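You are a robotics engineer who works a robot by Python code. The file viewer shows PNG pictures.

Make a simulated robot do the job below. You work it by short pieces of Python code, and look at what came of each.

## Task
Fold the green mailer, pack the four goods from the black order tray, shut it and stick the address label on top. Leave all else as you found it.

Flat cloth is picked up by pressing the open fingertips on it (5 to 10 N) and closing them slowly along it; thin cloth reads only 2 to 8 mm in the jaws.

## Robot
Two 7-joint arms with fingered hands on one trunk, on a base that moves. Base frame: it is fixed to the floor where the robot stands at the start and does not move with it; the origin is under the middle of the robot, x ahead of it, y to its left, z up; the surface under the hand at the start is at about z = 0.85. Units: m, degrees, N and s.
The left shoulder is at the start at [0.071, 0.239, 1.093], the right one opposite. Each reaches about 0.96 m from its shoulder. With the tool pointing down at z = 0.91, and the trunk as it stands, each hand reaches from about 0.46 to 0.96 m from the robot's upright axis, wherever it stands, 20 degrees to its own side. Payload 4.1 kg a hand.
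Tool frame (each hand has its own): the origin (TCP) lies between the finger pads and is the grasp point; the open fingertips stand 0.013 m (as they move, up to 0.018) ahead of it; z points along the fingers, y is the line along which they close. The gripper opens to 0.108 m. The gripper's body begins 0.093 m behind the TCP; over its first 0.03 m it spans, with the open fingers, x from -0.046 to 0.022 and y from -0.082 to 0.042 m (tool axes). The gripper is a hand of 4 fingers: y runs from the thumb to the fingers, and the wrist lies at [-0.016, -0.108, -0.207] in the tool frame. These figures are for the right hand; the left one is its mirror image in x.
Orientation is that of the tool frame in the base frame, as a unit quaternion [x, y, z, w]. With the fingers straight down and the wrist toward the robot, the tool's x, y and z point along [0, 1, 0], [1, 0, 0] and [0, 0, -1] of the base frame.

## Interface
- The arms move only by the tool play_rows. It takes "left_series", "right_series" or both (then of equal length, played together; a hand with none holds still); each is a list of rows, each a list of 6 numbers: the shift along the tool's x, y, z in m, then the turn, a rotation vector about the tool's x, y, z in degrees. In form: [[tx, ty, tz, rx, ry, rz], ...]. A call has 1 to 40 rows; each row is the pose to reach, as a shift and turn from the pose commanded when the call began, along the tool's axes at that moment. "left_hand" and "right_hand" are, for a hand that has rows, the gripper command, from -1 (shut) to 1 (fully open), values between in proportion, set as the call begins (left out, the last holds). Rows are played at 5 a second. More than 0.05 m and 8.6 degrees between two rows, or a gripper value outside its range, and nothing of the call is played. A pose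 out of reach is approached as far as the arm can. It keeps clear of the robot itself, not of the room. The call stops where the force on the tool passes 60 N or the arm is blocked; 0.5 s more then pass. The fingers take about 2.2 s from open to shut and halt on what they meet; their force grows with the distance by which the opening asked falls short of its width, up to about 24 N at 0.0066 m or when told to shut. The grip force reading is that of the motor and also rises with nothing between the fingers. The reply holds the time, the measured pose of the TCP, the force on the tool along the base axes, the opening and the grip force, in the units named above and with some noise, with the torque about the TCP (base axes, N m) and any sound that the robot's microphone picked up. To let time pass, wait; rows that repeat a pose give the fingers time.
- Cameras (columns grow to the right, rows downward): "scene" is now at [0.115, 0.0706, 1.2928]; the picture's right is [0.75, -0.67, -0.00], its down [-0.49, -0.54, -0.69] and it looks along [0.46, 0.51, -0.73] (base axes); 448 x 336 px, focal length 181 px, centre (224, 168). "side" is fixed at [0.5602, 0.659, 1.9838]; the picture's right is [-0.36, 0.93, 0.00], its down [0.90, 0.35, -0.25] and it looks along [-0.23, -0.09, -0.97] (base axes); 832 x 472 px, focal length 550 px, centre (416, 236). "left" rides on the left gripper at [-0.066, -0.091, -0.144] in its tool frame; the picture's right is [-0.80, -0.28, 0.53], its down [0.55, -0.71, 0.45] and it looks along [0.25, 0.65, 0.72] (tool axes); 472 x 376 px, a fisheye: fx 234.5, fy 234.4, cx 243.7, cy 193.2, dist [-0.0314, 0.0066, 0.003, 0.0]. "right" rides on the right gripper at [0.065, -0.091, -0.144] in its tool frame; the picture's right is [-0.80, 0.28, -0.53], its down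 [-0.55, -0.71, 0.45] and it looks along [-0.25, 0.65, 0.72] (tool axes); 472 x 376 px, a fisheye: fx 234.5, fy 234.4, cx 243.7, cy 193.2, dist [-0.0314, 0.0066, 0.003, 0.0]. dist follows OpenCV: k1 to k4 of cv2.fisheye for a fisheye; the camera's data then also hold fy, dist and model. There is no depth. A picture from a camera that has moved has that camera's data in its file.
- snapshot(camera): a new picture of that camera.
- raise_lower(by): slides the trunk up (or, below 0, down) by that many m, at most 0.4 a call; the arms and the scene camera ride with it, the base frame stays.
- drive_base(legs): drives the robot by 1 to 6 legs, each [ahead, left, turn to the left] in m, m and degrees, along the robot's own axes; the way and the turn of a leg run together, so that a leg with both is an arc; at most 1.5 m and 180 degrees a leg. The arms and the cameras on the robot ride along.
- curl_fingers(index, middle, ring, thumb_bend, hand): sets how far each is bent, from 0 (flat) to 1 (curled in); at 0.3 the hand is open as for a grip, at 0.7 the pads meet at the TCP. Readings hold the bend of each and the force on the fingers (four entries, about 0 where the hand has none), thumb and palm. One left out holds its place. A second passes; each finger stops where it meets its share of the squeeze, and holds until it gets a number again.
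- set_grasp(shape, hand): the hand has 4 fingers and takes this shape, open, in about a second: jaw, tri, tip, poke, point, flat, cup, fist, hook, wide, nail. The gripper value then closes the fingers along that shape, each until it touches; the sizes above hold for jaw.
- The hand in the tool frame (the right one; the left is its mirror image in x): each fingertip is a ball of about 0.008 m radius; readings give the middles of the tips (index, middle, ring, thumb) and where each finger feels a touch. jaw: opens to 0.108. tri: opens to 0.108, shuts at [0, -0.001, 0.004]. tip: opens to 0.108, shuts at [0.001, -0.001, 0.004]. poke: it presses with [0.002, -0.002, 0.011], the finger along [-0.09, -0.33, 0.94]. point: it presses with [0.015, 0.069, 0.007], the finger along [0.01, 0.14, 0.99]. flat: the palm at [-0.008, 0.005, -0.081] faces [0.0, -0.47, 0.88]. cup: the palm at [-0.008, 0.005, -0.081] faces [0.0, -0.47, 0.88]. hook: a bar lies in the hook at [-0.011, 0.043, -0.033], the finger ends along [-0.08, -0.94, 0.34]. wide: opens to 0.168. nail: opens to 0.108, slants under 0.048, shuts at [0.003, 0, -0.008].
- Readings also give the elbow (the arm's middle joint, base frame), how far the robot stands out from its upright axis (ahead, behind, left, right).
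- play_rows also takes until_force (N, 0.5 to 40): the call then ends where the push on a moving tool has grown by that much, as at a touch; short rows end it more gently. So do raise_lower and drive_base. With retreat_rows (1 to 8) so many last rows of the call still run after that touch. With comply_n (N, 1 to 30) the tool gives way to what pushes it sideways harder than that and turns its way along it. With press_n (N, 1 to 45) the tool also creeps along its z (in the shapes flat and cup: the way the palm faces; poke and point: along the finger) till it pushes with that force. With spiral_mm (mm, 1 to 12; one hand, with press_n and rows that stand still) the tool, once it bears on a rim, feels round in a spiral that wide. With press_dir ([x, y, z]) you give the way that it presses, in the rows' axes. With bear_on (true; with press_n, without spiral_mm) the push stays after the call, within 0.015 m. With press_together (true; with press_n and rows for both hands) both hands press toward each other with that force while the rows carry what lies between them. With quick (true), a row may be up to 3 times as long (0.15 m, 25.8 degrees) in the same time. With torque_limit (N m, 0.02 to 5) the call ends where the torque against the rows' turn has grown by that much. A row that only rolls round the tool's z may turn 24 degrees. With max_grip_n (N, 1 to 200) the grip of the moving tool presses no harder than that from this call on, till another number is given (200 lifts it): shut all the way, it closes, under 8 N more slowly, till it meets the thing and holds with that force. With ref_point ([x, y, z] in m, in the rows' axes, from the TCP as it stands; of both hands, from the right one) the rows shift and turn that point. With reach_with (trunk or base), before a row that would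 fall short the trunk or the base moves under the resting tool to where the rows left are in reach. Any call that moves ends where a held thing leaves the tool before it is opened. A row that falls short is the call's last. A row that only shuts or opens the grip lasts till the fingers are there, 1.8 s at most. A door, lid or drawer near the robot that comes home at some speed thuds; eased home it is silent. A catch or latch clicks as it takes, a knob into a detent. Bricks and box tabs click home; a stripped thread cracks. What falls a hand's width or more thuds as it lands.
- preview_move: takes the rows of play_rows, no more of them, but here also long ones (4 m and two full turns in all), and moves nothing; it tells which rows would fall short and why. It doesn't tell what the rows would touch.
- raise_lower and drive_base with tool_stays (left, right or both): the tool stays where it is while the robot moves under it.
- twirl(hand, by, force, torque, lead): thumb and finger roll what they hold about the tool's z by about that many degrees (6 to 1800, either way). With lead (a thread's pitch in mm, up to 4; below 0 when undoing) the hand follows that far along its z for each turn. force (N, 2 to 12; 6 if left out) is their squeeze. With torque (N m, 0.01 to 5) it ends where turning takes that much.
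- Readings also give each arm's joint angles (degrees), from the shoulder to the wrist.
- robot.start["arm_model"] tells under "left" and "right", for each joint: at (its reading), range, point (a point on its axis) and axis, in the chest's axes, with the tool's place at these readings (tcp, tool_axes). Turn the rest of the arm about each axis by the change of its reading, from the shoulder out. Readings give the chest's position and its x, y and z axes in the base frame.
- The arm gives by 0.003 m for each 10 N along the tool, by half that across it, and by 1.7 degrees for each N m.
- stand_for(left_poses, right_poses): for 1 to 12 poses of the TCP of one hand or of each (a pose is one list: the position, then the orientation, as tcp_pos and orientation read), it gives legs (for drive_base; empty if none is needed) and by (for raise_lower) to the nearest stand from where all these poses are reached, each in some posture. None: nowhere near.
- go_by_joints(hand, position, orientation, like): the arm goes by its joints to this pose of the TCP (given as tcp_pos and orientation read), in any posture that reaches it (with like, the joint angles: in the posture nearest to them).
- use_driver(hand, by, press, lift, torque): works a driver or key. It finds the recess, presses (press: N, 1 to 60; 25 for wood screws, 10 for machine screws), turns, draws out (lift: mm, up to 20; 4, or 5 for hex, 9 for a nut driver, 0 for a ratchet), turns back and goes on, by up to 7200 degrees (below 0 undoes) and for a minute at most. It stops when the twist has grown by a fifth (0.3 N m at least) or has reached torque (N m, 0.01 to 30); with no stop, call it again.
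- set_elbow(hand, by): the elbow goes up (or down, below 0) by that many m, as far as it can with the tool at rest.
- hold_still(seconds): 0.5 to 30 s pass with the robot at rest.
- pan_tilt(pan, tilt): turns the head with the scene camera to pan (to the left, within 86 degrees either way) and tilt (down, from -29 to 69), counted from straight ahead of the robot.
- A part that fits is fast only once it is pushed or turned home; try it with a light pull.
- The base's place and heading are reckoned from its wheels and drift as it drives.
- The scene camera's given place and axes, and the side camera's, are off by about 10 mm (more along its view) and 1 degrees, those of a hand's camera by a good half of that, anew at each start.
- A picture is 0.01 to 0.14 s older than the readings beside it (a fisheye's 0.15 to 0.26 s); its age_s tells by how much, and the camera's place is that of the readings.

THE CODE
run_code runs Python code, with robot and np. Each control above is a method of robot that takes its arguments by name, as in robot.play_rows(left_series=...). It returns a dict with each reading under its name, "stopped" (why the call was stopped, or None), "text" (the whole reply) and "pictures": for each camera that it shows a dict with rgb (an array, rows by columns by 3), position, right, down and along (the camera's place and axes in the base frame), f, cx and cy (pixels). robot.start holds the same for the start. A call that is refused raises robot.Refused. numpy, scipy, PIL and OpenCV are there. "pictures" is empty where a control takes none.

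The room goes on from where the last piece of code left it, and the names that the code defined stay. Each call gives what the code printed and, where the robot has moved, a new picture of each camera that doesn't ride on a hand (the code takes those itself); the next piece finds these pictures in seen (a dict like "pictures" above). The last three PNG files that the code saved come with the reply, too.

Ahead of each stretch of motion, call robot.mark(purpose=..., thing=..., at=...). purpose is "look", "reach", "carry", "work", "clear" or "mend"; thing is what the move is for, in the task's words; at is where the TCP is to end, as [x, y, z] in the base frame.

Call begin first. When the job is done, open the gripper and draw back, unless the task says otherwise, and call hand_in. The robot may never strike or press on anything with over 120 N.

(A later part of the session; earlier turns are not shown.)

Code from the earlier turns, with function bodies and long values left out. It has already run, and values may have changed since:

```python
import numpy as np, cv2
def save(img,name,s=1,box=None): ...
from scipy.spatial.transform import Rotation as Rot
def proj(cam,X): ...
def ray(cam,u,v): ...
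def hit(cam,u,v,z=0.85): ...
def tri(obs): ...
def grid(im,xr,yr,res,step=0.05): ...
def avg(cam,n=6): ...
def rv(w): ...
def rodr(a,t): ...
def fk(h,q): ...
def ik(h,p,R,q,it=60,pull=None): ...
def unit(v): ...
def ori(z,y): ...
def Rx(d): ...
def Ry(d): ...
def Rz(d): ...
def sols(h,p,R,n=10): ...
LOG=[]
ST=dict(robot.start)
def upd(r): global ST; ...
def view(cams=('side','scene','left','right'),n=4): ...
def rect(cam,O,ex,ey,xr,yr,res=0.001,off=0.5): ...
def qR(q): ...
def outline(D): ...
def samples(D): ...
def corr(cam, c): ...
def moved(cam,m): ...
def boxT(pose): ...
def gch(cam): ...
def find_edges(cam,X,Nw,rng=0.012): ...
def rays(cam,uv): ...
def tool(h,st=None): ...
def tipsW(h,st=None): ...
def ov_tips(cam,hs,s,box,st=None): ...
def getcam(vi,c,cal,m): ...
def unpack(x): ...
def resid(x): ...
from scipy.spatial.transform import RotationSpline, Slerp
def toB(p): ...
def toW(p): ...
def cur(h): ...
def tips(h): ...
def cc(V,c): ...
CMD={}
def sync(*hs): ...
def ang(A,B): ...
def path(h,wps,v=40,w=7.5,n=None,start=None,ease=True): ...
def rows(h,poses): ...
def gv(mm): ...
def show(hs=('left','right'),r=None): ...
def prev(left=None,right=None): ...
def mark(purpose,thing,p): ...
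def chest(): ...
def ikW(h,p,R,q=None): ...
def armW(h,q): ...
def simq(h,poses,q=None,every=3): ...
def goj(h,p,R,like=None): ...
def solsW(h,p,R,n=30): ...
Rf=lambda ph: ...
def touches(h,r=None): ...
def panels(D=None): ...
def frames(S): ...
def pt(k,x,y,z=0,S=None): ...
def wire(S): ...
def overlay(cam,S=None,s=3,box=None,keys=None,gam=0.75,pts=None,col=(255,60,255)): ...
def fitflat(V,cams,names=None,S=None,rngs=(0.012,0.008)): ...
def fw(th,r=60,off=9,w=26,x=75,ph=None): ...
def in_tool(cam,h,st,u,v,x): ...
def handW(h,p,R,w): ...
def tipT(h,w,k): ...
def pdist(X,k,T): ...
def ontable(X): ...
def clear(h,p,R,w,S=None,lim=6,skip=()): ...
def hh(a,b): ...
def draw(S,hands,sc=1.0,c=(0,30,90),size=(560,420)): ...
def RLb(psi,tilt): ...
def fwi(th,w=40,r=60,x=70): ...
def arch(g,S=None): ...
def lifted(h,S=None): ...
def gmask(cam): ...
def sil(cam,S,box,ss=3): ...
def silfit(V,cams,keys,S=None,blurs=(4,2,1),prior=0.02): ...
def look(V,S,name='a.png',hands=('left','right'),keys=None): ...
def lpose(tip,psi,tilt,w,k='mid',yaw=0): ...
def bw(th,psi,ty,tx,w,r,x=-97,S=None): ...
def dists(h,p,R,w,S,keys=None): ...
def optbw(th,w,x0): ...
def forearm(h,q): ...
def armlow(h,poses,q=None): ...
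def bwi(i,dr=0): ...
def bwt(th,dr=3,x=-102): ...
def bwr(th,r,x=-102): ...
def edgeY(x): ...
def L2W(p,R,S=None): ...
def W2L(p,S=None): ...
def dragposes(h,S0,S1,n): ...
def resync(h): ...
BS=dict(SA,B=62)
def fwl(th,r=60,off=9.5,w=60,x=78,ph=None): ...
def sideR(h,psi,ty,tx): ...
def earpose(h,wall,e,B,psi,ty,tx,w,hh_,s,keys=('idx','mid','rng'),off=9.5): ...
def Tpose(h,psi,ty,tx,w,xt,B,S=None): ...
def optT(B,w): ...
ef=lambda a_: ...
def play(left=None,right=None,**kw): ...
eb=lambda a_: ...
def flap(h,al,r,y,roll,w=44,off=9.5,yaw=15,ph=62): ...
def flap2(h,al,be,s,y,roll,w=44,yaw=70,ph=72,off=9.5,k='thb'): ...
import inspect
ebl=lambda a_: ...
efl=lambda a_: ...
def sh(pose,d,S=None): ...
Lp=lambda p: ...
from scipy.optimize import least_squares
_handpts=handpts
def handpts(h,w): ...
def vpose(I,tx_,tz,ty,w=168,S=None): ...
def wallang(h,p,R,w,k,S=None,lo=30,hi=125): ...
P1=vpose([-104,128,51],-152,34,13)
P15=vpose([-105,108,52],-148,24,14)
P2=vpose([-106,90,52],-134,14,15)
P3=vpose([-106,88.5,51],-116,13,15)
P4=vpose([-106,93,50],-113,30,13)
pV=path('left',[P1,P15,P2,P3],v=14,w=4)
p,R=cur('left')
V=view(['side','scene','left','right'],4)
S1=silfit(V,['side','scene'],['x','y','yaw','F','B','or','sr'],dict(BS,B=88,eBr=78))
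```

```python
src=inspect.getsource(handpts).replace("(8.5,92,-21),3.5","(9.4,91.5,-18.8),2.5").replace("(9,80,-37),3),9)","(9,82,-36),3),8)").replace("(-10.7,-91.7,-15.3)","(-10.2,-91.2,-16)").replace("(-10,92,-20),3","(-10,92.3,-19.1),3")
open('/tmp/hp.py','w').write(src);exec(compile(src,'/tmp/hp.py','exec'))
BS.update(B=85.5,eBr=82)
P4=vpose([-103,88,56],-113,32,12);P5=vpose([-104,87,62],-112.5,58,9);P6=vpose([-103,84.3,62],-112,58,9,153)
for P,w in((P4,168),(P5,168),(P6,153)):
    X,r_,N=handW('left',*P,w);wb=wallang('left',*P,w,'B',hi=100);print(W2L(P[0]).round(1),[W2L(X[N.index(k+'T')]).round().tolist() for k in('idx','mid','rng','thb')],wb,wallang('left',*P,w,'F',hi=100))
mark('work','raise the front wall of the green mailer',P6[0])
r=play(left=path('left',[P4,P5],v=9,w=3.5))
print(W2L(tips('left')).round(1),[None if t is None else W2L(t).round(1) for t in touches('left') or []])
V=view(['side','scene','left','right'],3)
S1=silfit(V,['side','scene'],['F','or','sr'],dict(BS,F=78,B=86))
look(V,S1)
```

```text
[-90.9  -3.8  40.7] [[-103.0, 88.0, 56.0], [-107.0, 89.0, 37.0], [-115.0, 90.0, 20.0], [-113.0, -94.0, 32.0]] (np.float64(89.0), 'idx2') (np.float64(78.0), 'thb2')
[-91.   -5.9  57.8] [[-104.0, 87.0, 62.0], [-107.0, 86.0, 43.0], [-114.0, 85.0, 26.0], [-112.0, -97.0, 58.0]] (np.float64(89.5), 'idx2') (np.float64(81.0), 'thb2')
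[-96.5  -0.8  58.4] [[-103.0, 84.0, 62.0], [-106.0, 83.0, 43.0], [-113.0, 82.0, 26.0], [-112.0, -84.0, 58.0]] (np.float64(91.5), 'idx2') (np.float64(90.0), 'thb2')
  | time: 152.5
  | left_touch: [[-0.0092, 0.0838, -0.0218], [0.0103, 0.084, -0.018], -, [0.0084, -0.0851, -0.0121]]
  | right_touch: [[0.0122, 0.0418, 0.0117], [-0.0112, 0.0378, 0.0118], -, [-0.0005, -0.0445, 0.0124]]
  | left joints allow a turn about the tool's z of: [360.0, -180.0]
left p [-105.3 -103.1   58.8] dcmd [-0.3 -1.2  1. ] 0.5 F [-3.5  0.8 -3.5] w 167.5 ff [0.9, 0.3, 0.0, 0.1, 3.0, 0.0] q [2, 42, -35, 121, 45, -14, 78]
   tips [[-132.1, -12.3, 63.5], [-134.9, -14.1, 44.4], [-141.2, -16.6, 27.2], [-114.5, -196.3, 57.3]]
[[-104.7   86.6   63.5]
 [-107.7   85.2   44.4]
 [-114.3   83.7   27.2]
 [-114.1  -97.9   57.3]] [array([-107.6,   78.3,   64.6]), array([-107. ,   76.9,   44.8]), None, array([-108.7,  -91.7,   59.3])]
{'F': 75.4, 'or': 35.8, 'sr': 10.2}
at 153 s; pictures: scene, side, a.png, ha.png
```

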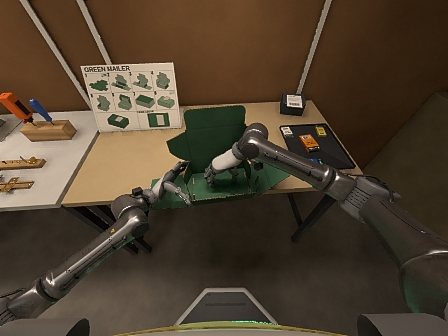

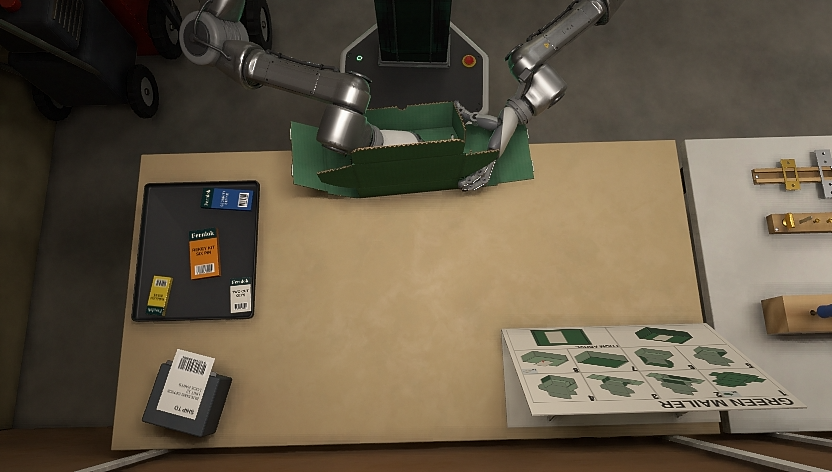

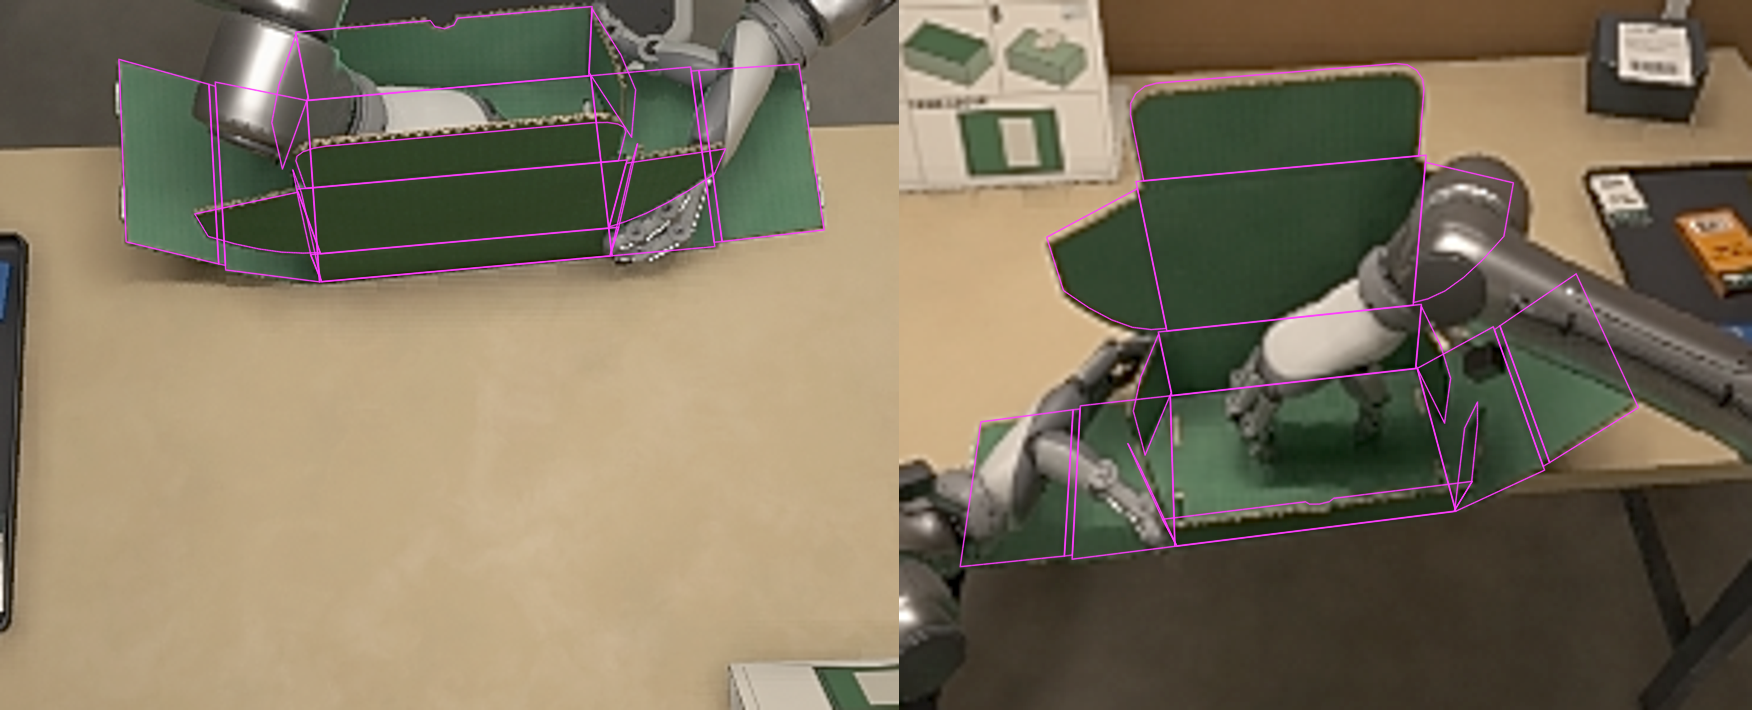

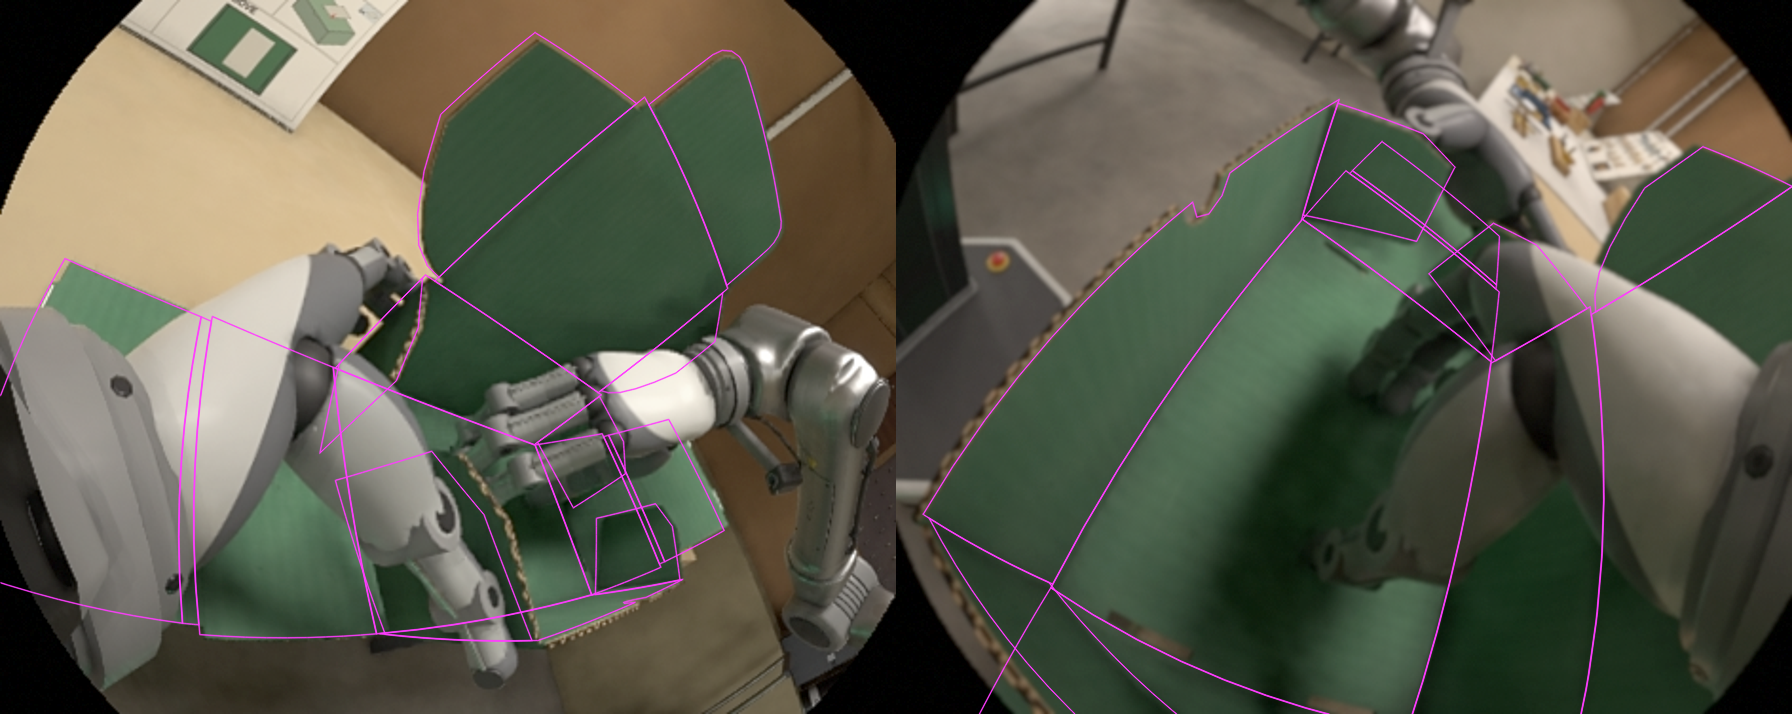

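```python
resync('left')
P6=vpose([-104,84.5,62],-113,55.5,9,152.5)
r=play(left=path('left',[P6],n=2)+[P6],left_hand=152.5/84-1)
print(W2L(tips('left')).round(1),[None if t is None else W2L(t).round(1) for t in touches('left') or []])
V=view(['side','scene','left','right'],3)
S1=silfit(V,['side','scene'],['or','sr'],dict(BS,F=89,B=88.5,eFr=84,eBr=85,eFl=80))
look(V,S1)
```

```text
| time: 153.6
  | left_touch: [[-0.009, 0.077, -0.0124], [0.0084, 0.0778, -0.0094], -, [0.009, -0.0781, -0.001]]
  | right_touch: [[0.0123, 0.0412, 0.0127], [-0.012, 0.0375, 0.0132], -, [-0.0002, -0.0457, 0.0118]]
  | left joints allow a turn about the tool's z of: [330.0, -180.0]
left p [-116.5  -96.8   58.4] dcmd [-3.9  0.5  1.3] 0.2 F [-7.3 -1.4  0.9] w 154.9 ff [1.9, 0.6, 0.1, 0.0, 4.4, 0.0] q [4, 45, -37, 119, 48, -11, 77]
   tips [[-135.4, -14.5, 62.9], [-138.7, -16.7, 44.7], [-143.3, -16.4, 27.8], [-118.5, -175.4, 57.0]]
[[-108.3   84.9   62.9]
 [-111.9   83.3   44.7]
 [-116.3   84.2   27.8]
 [-115.   -76.7   57. ]] [array([-108.6,   78.7,   63.5]), array([-108.2,   78.3,   45.9]), None, array([-107.8,  -77.6,   55.4])]
{'or': 26.0, 'sr': 12.1}
at 155 s; pictures: scene, side, a.png, ha.png
```

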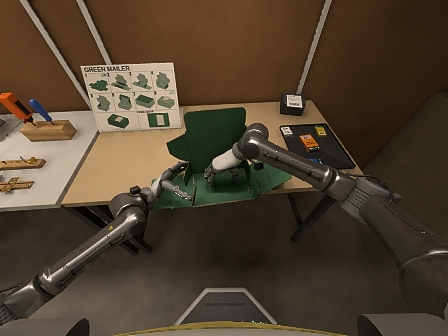

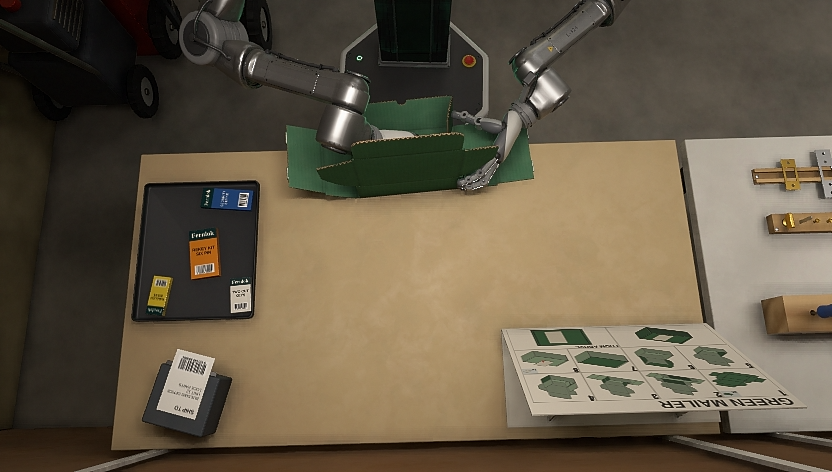

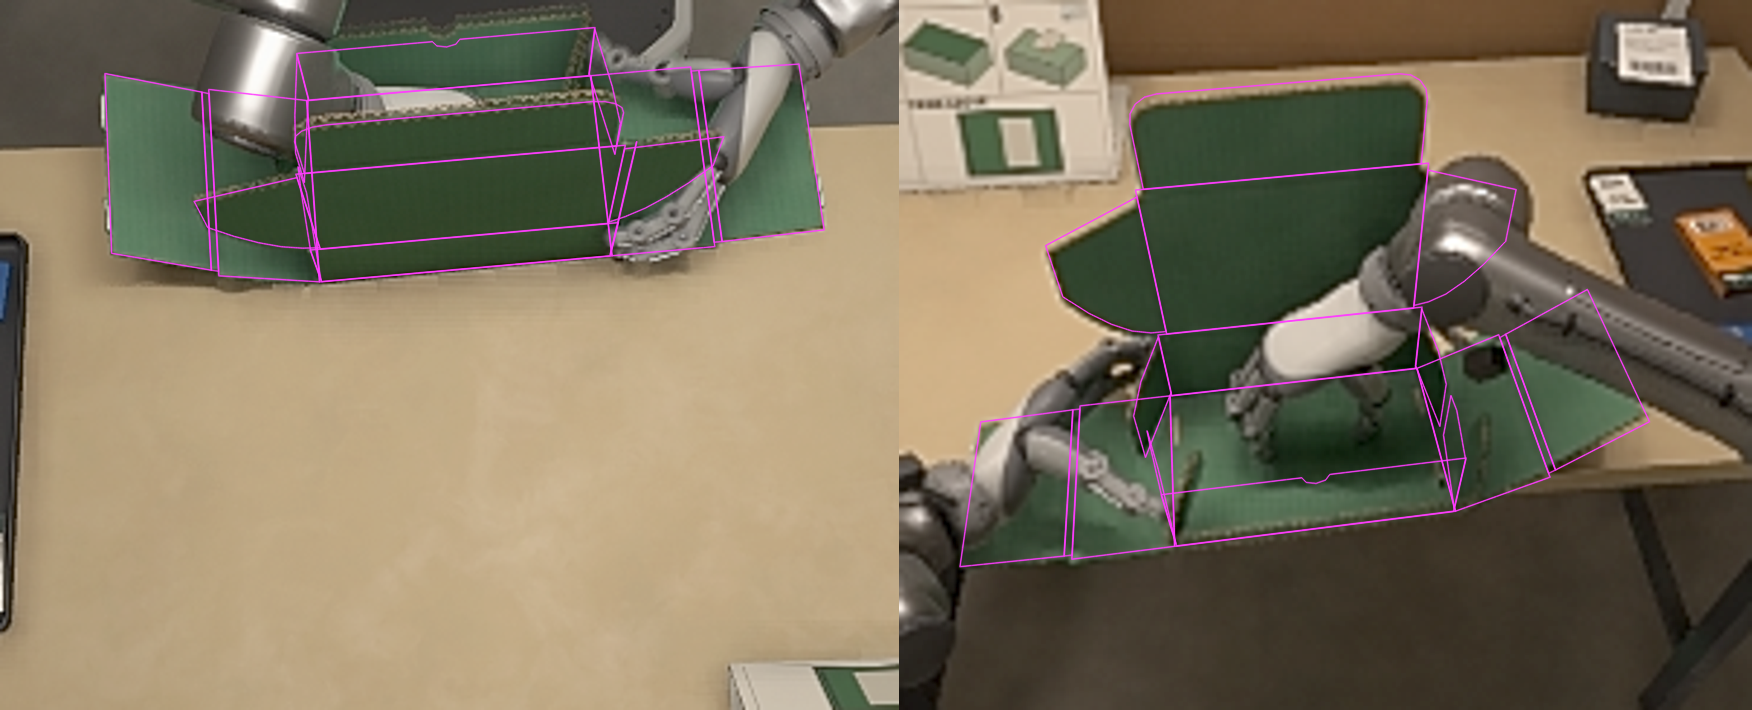

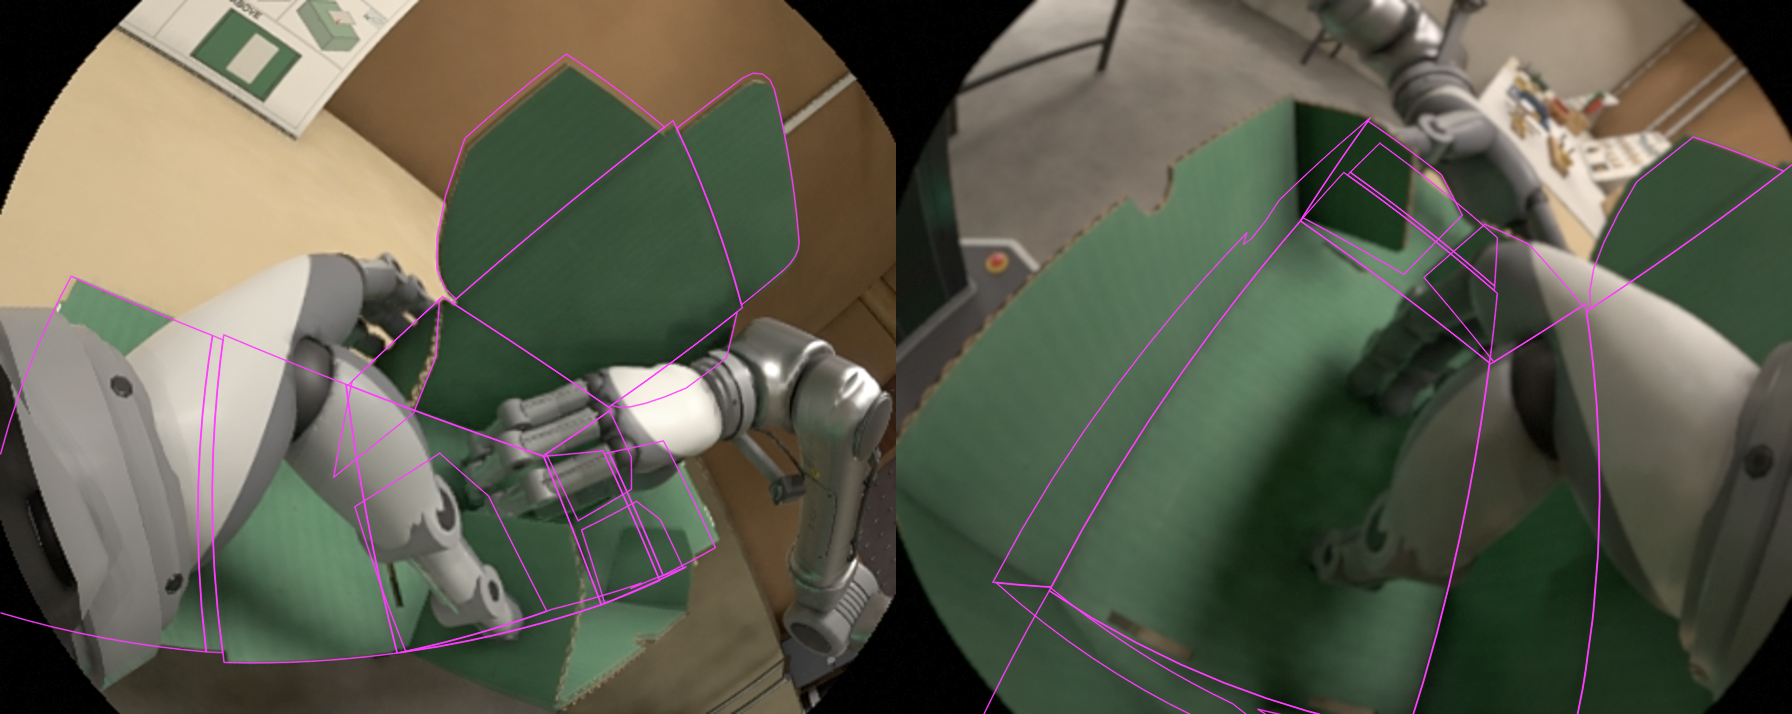

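```python
resync('left')
Q1=vpose([-103,98,62],-138,55,10);Q2=vpose([-105,116,60],-156,50,12);Q3=vpose([-148,104,66],-170,44,15)
pQ=path('left',[Q1,Q2,Q3],v=13,w=4)
for P in pQ:
    X,r_,N=handW('left',*P,168);wb=wallang('left',*P,168,'B',hi=100);print(W2L(X[N.index('idxT')]).round(),W2L(X[N.index('thbT')]).round(),wb,clear('left',*P,168,dict(BS,F=57,eFl=76,B=max(68,(wb or [68])[0])),6,skip=('B',)))
print(armlow('left',pQ))
mark('mend','front and back wall of the green mailer',Q3[0])
r=play(left=pQ,left_hand=1)
V=view(['side','scene','left','right'],3)
S1=silfit(V,['side','scene'],['x','y','yaw','F','B','or','sr','eBl','eFl'],dict(BS,F=57,B=66,eFr=72,eBr=77,eFl=72,**{'or':27}))
look(V,S1)
```

```text
[-110.   94.   64.] [-124.  -89.   57.] (np.float64(80.5), 'idx2') ['eFl:thbT 1', 'eBl:idx2 0']
[-106.   96.   63.] [-131.  -86.   56.] (np.float64(80.0), 'idx2') ['eBl:idx2 0']
[-103.   99.   62.] [-140.  -81.   55.] (np.float64(78.0), 'idx2') ['eBl:idx2 0']
[-103.  109.   61.] [-147.  -69.   52.] (np.float64(68.5), 'idx2') ['L:idx2 5', 'eBl:idx2 -0']
[-107.  116.   60.] [-157.  -60.   50.] (np.float64(62.5), 'idx2') []
[-120.  116.   62.] [-160.  -63.   48.] None []
[-135.  112.   64.] [-165.  -68.   46.] None []
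[-144.  107.   65.] [-169.  -74.   44.] None []
[-148.  104.   66.] [-170.  -77.   44.] None []
[113, 104, 93, 78, 68, 81, 96, 107, 110]
  | time: 157.1
  | right_touch: [[0.0141, 0.0407, 0.0123], [-0.0128, 0.0388, 0.0131], -, [0.0012, -0.037, 0.0116]]
  | left joints allow a turn about the tool's z of: [0.0, -180.0]
left p [-158.2  -91.5   49.5] dcmd [ 0.1  0.5 -1.3] 0.4 F [-0.7  0.3  0.2] w 167.1 ff [0.0, 0.1, 0.1, 0.0, 0.0, 0.0] q [12, 59, -45, 118, 66, -2, 62]
   tips [[-176.9, -1.5, 63.5], [-182.2, -0.0, 46.6], [-190.1, 0.3, 28.9], [-173.0, -182.0, 42.8]]
{'x': -15.1, 'y': -82.9, 'yaw': 8.8, 'F': 57.6, 'B': 64.1, 'or': 30.3, 'sr': 9.1, 'eBl': 71.4, 'eFl': 69.7}
at 157 s; pictures: scene, side, a.png, ha.png
```

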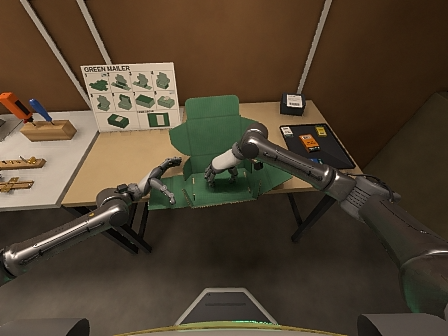

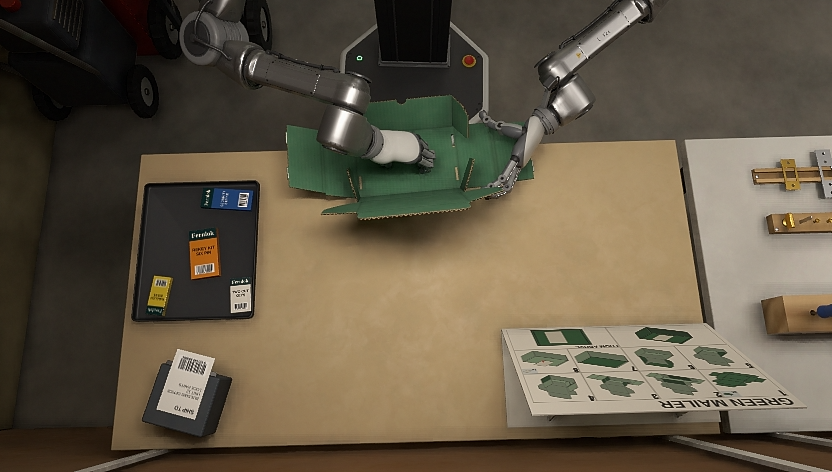

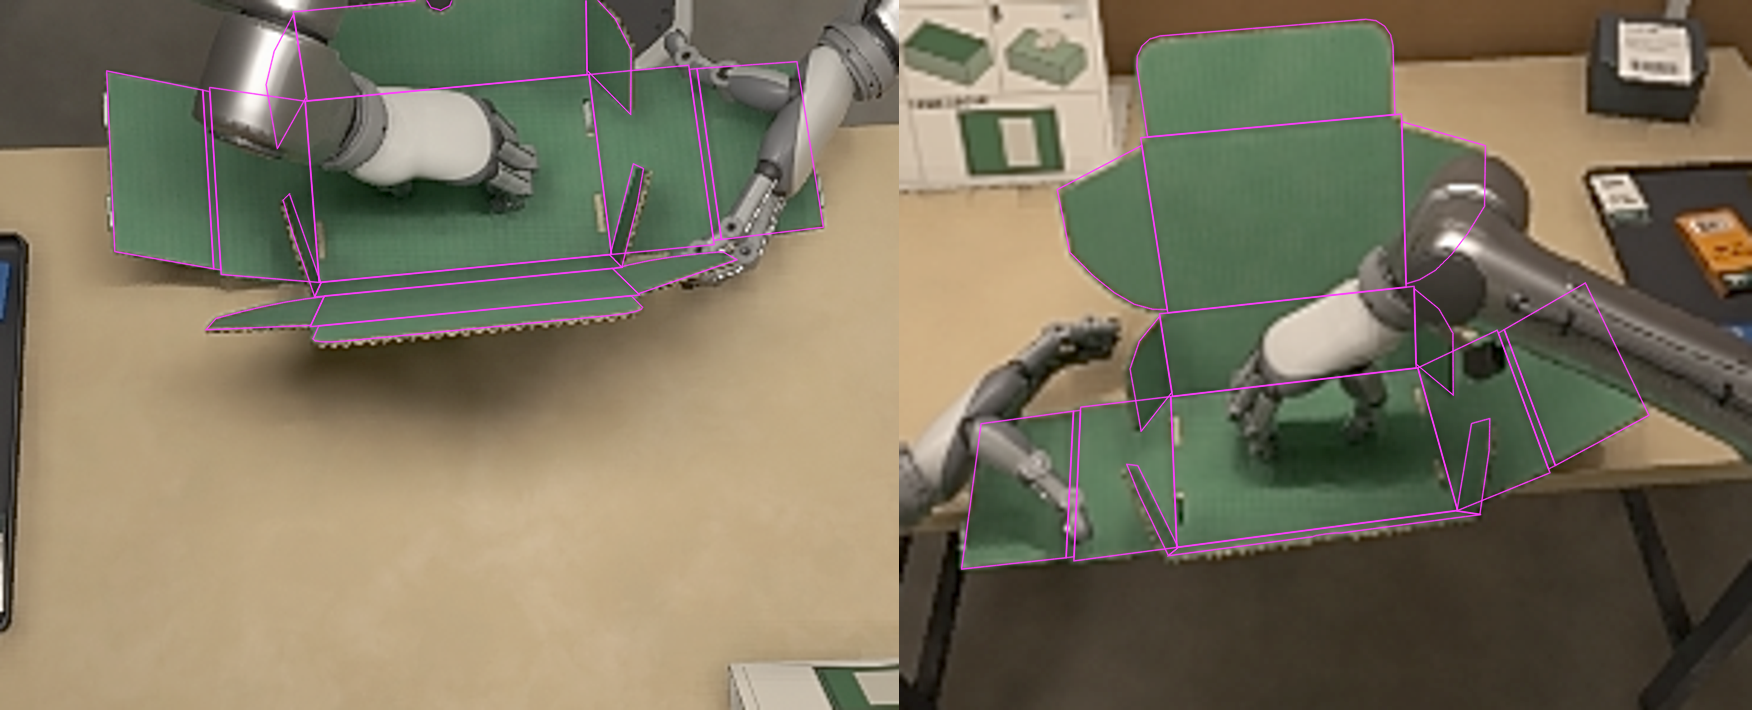

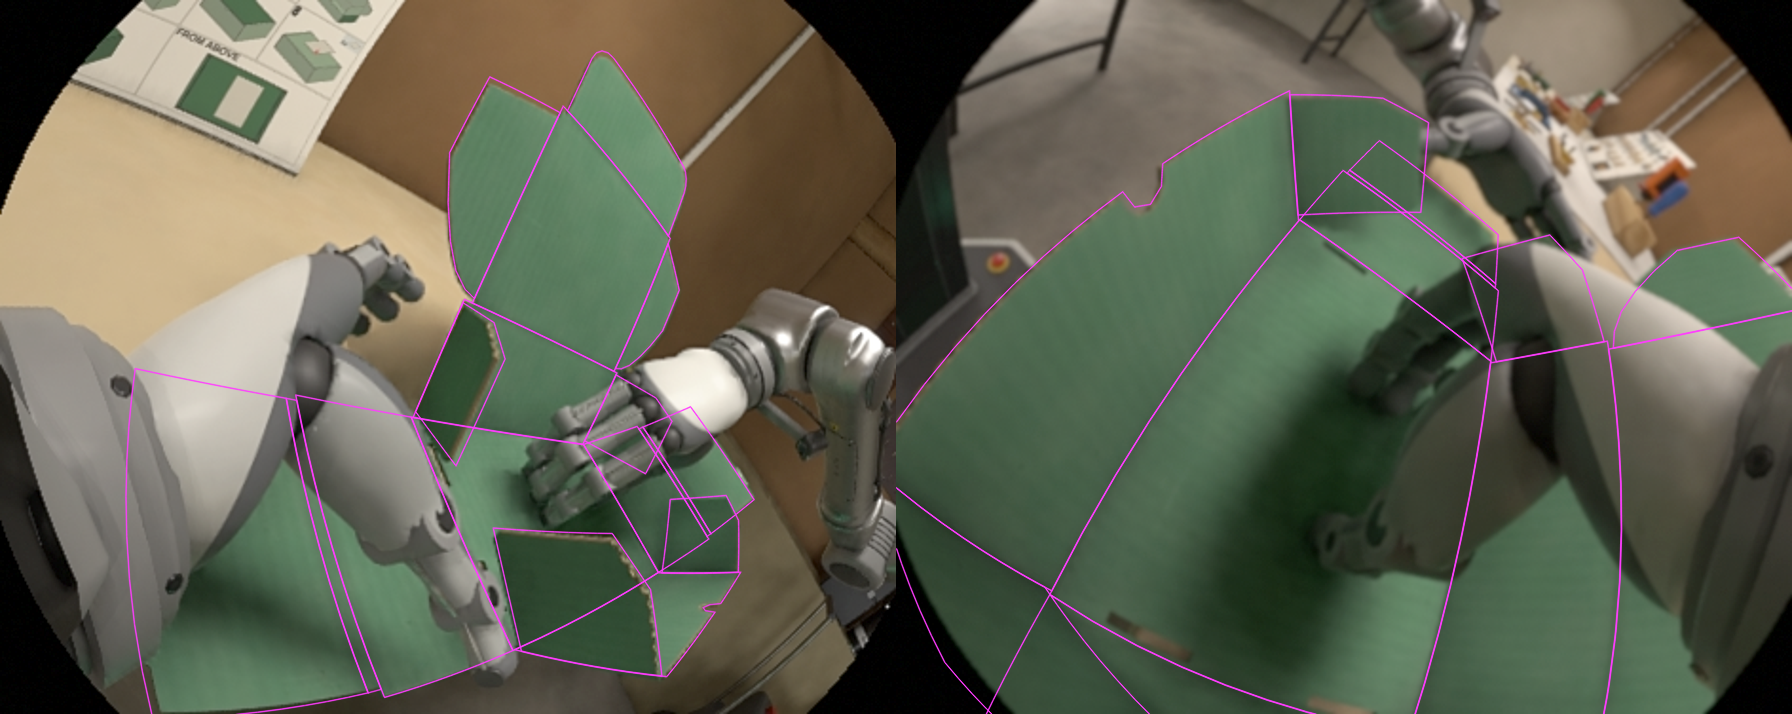

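```python
BS.update({k:S1[k] for k in('F','B','or','sr','eBl','eFl')});BS.update(x=-15.6,y=-82.5,yaw=8.5,eFr=72,eBr=77)
RC=np.array([28.5,88.,-31.])   # point on the left ring finger's axis that crosses the ear
def rpose(B,dz=0,dtx=0,e=None,S=None):
    f=(B-64)/26.;s=36+4*f;e=np.radians(71+7*f if e is None else e);b=np.radians(B);hh_=81.3-0.3*f
    C=np.array([-109-s*np.cos(e),74+hh_*np.cos(b)-s*np.sin(e)*np.sin(b),0.8+hh_*np.sin(b)+s*np.sin(e)*np.cos(b)+dz])
    R=Rz(-dtx)@RM;return L2W(C-R@RC,R,S)
TH=np.array([2.2,-28,2.6]);sol=least_squares(lambda x:(sideR('left',x[0],20,x[1])@(TH-RC))[[0,2]]-[21,-20],[-20,5]).x;RM=sideR('left',sol[0],20,sol[1]);print(sol)
def mixed(p,R,wt):
    B1,N=handpts('left',168);B2,N2=handpts('left',wt);i1=[i for i,n in enumerate(N) if not n.startswith('thb')];i2=[i for i,n in enumerate(N2) if n.startswith('thb')]
    B=np.vstack([B1[i1],B2[i2]]);return p+B[:,:3]@R.T,B[:,3],[N[i] for i in i1]+[N2[i] for i in i2]
for B,dt in((64,4),(73,2),(82,0),(90,0)):
    P=rpose(B,0,dt);X,r_,N=handW('left',*P,168);print(B,W2L(P[0]).round(),[W2L(X[N.index(k+'T')]).round().tolist() for k in('idx','mid','rng','thb')],clear('left',*P,168,dict(BS,B=B,eBl=71+7*(B-64)/26),10),hh((*P,168),(*cur('right'),64)))
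P=rpose(90)
for wt in(168,140,110,100,80,60,44,36):
    X,r_,N=mixed(*P,wt);it=[i for i,n in enumerate(N) if n.startswith('thb')];res=None
    for a in np.arange(100,40,-.5):
        d=pdist(X[it],'F',frames(dict(BS,F=a)))-r_[it]-.4
        if d.min()<0: res=(a,N[it[d.argmin()]]);break
    print(wt,W2L(X[N.index('thbT')]).round(),res)
H0=rpose(64,5,4);pl,Rl=CMD['left'];Rm=Slerp([0,1],Rot.from_matrix([Rl,H0[1]]))
pH=path('left',[(sh(H0,[-38,4,-4])[0],Rm(.7).as_matrix()),sh(H0,[-14,0,5]),H0],v=22,w=6)
for P in pH: print(W2L(P[0]).round(),clear('left',*P,168,BS,10))
print(armlow('left',pH+[rpose(90)]));q=simq('left',pH+[rpose(90)],every=4)
save(draw(dict(BS,B=82),[('left',*rpose(82),168),('right',*cur('right'),64)],1.3,(-100,-80,60)),'d.png')
```

```text
[-19.06600717  10.0816082 ]
64 [-103.  -16.   79.] [[-97.0, 68.0, 119.0], [-103.0, 76.0, 102.0], [-112.0, 82.0, 87.0], [-142.0, -97.0, 52.0]] ['eBl:rng2 -1'] idxT-rng0 66
73 [-99. -31.  79.] [[-95.0, 54.0, 119.0], [-102.0, 61.0, 102.0], [-111.0, 66.0, 87.0], [-135.0, -113.0, 52.0]] ['eBl:rng2 -1'] idxT-rng0 61
82 [-95. -46.  77.] [[-94.0, 39.0, 116.0], [-100.0, 46.0, 99.0], [-110.0, 51.0, 85.0], [-128.0, -129.0, 49.0]] ['eBl:rng2 -1'] idxT-mid0 55
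90 [-93. -59.  72.] [[-92.0, 26.0, 112.0], [-99.0, 33.0, 95.0], [-109.0, 38.0, 80.0], [-127.0, -142.0, 45.0]] ['eBl:rng2 -1'] idxT-mid0 49
168 [-127. -142.   45.] None
140 [-115. -130.   46.] (np.float64(45.0), 'thb2')
110 [-105. -117.   49.] (np.float64(60.5), 'thb2')
100 [-103. -113.   50.] (np.float64(65.0), 'thb2')
80 [-101. -103.   54.] (np.float64(72.5), 'thb2')
60 [-98. -94.  58.] (np.float64(79.5), 'thb2')
44 [-97. -87.  61.] (np.float64(86.0), 'thbT')
36 [-96. -83.  63.] (np.float64(89.5), 'thbT')
[-143.    5.   57.] []
[-143.   -8.   71.] []
[-140.  -13.   81.] []
[-123.  -16.   89.] []
[-109.  -17.   87.] ['eBl:rng2 6']
[-103.  -16.   84.] ['eBl:rng2 3']
[117, 131, 139, 143, 141, 139, 173]
0 [13, 61, -47, 119, 66, 0, 60] elbow [-549. -480.  197.] 
4 [10, 56, -42, 124, 57, -5, 53] elbow [-534. -487.  173.] 
6 [-3, 44, -33, 129, 46, -16, 52] elbow [-482. -561.  105.]
at 157 s; pictures: d.png
```

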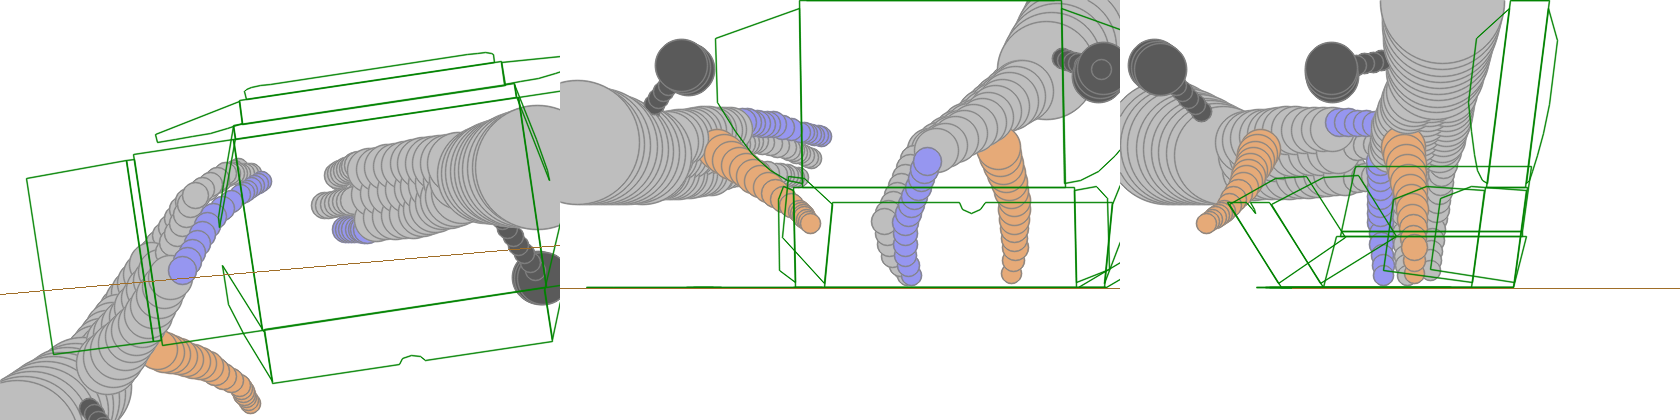

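```python
RC=np.array([29,85.,-36.]);sol=least_squares(lambda x:(sideR('left',x[0],20,x[1])@(TH-RC))[[0,2]]-[25,-21],[-20,5]).x;RM=sideR('left',sol[0],20,sol[1]);print(sol)
H0=rpose(64,4,3)
pH=path('left',[(sh(H0,[-42,4,-3])[0],Rm(.7).as_matrix()),sh(H0,[-18,0,6]),H0],v=20,w=6)
print([clear('left',*P,168,BS,8) for P in pH])
mark('mend','back-left ear of the green mailer',rpose(64,0,3)[0])
r=play(left=pH)
dn=lambda h:(CMD[h][1].T@[0,0,-1.]).tolist()
if not r['stopped']:
    r=play(left=[CMD['left']]*2,press_n=3.5,press_dir=dn('left'))
print(W2L(cur('left')[0]).round(1),W2L(rpose(64,0,3)[0]).round(1),W2L(tips('left')).round(1),[None if t is None else W2L(t).round(1) for t in touches('left') or []])
V=view(['side','scene','left','right'],3)
S1=silfit(V,['side','scene'],['F','B'],BS)
look(V,S1)
```

```text
[-19.42490648  10.74773526]
[[], [], [], [], ['eBl:rng2 5'], ['eBl:rng2 2']]
  | time: 158.8
  | right_touch: [[0.0117, 0.0412, 0.0133], -, -, [0.0008, -0.039, 0.0124]]
  | left joints allow a turn about the tool's z of: [360.0, -140.0]
left p [-108.6 -111.4   83.8] dcmd [ 1.2 -0.4  1.6] 0.2 F [-0.6 -1.  -0.5] w 167.1 ff [0.0, 0.0, 0.0, 0.0, 0.0, 0.0] q [8, 51, -39, 124, 55, -10, 52]
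   tips [[-115.3, -27.0, 122.5], [-122.4, -20.8, 107.4], [-132.2, -15.1, 91.6], [-134.2, -195.4, 56.9]]
  | time: 159.6
  | right_touch: [[0.0122, 0.0414, 0.0132], -, -, [0.0001, -0.0382, 0.0127]]
  | left joints allow a turn about the tool's z of: [360.0, -140.0]
left p [-108.3 -110.4   80.2] dcmd [0. 0. 0.] 0.0 F [-0.3  0.6  0.4] w 167.1 ff [0.0, 0.1, 0.0, 0.0, 0.0, 0.1] q [8, 51, -39, 124, 55, -10, 52]
   tips [[-115.0, -26.0, 118.8], [-122.1, -19.8, 103.7], [-131.9, -14.2, 87.9], [-133.9, -194.5, 53.5]]
[-95.8 -13.9  80.2] [-97.3 -14.2  78.2] [[ -89.9   70.6  118.8]
 [ -96.    77.8  103.7]
 [-105.    84.8   87.9]
 [-133.6  -93.3   53.5]] [array([-87.1,  56.8, 113.3]), array([-89.8,  62.9,  96.9]), None, array([-117. ,  -84.1,   51.9])]
{'F': 57.2, 'B': 64.2}
at 160 s; pictures: scene, side, a.png, ha.png
```

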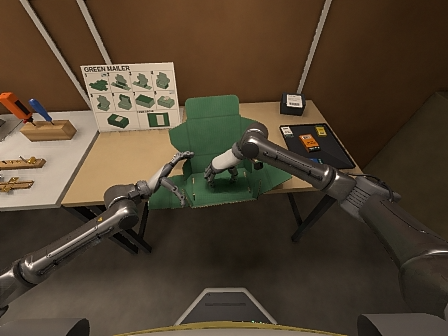

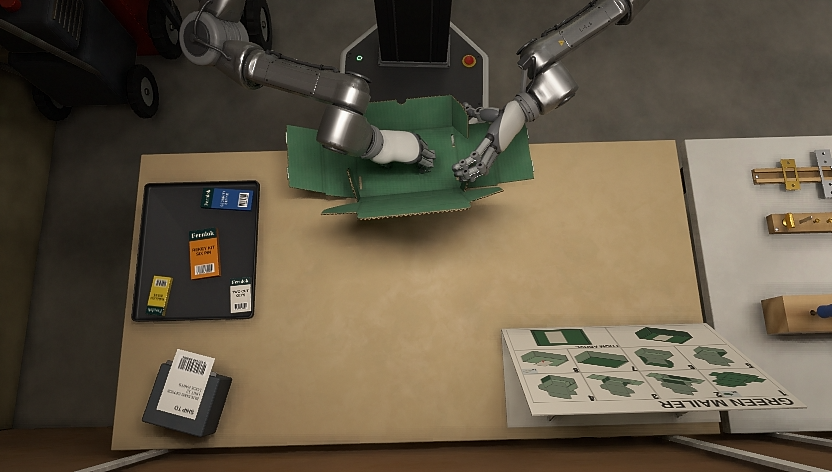

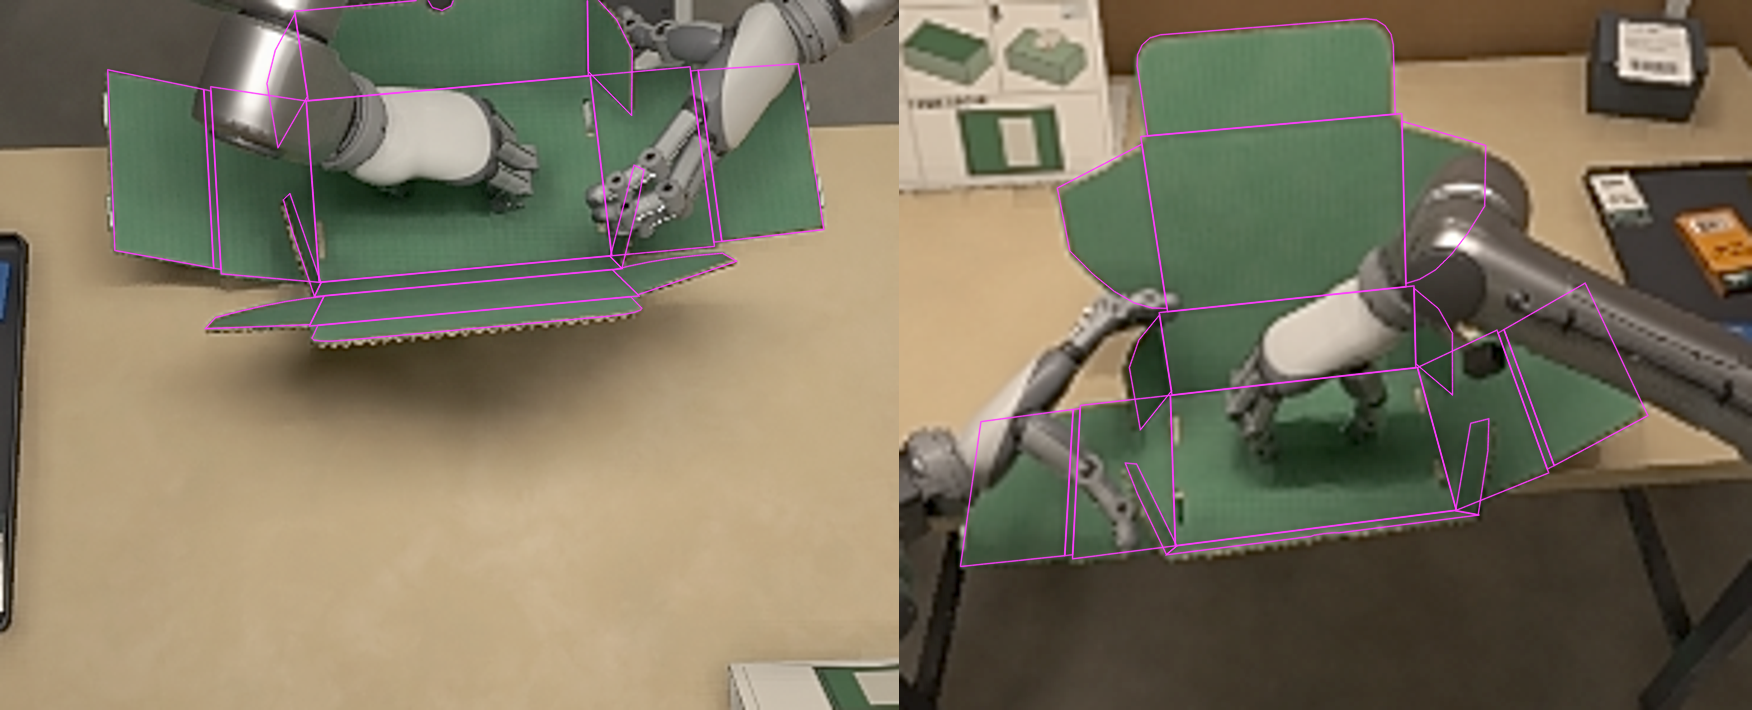

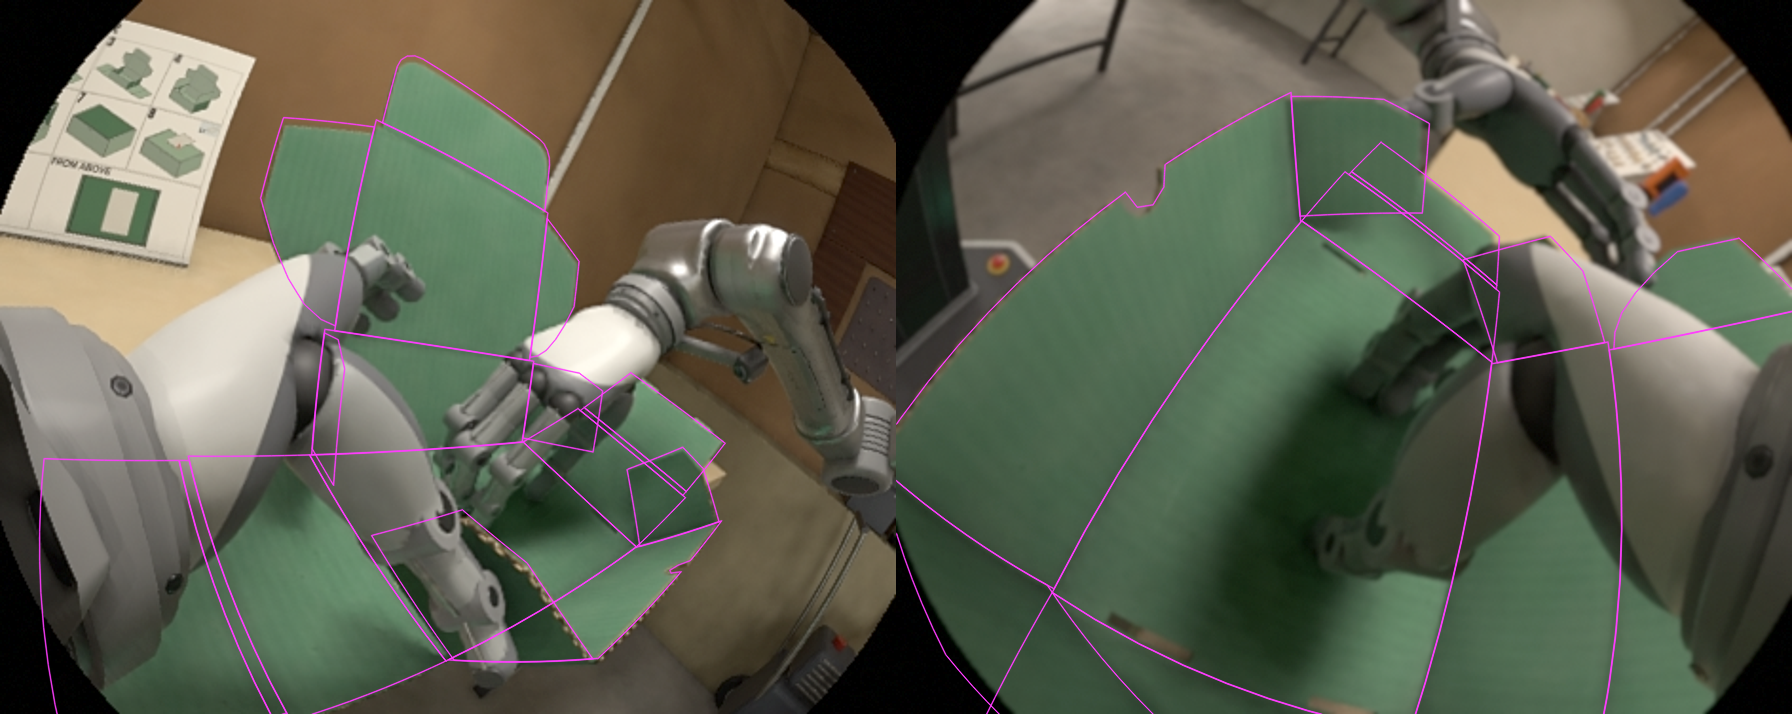

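```python
def upd(r):
    global ST
    new={k:v for k,v in r.items() if k!='pictures'}
    ST={**{k:v for k,v in ST.items() if not(k.endswith('_touch') and 'left_tcp_pos' in new)},**new};LOG.append(ST);return r
def tl(h): return [None if t is None else W2L(t).round(1).tolist() for t in touches(h) or []]
p0,R0=CMD['left'];a0=rpose(64,0,3);off=p0-a0[0];print(off)
arc=[(lambda P:(P[0]+off,P[1]))(rpose(B,0,3*(80-B)/16)) for B in(65.5,68.5,72,75.5,78.5,80)]
mark('work','raise the back wall of the green mailer by its ear',arc[-1][0])
r=play(left=[CMD['left']]*3+arc+arc[-1:]*2,press_n=4,press_dir=dn('left'),bear_on=True)
print(W2L(cur('left')[0]).round(1),W2L(rpose(80)[0]).round(1),W2L(tips('left')).round(1),tl('left'))
V=view(['side','scene','left','right'],3)
S1=silfit(V,['side','scene'],['F','B'],dict(BS,B=79))
look(V,S1)
```

```text
[1.48104933 0.55036551 2.0072452 ]
  | time: 162.1
  | left_touch: [-, -, [0.0342, 0.0869, -0.0407], -]
  | right_touch: [[0.0119, 0.0422, 0.0132], -, -, [0.0001, -0.0394, 0.0123]]
  | left joints allow a turn about the tool's z of: [360.0, -130.0]
left p [ -99.  -136.2   68.4] dcmd [-0.3  0.1  0.6] 0.0 F [-0.6  0.5  3.2] w 167.1 ff [0.0, 0.0, 2.8, 0.1, 0.1, 0.0] q [0, 45, -35, 126, 47, -14, 52]
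   tips [[-109.2, -52.7, 108.2], [-116.7, -46.6, 93.3], [-127.0, -42.4, 79.0], [-121.0, -221.0, 40.5]]
[-90.4 -40.8  68.4] [-90.5 -40.5  76.5] [[ -88.2   43.3  108.2]
 [ -94.6   50.4   93.3]
 [-104.3   56.2   79. ]
 [-124.7 -121.4   40.5]] [None, None, [-123.8, 54.9, 78.0], None]
{'F': 57.2, 'B': 81.4}
at 162 s; pictures: scene, side, a.png, ha.png
```

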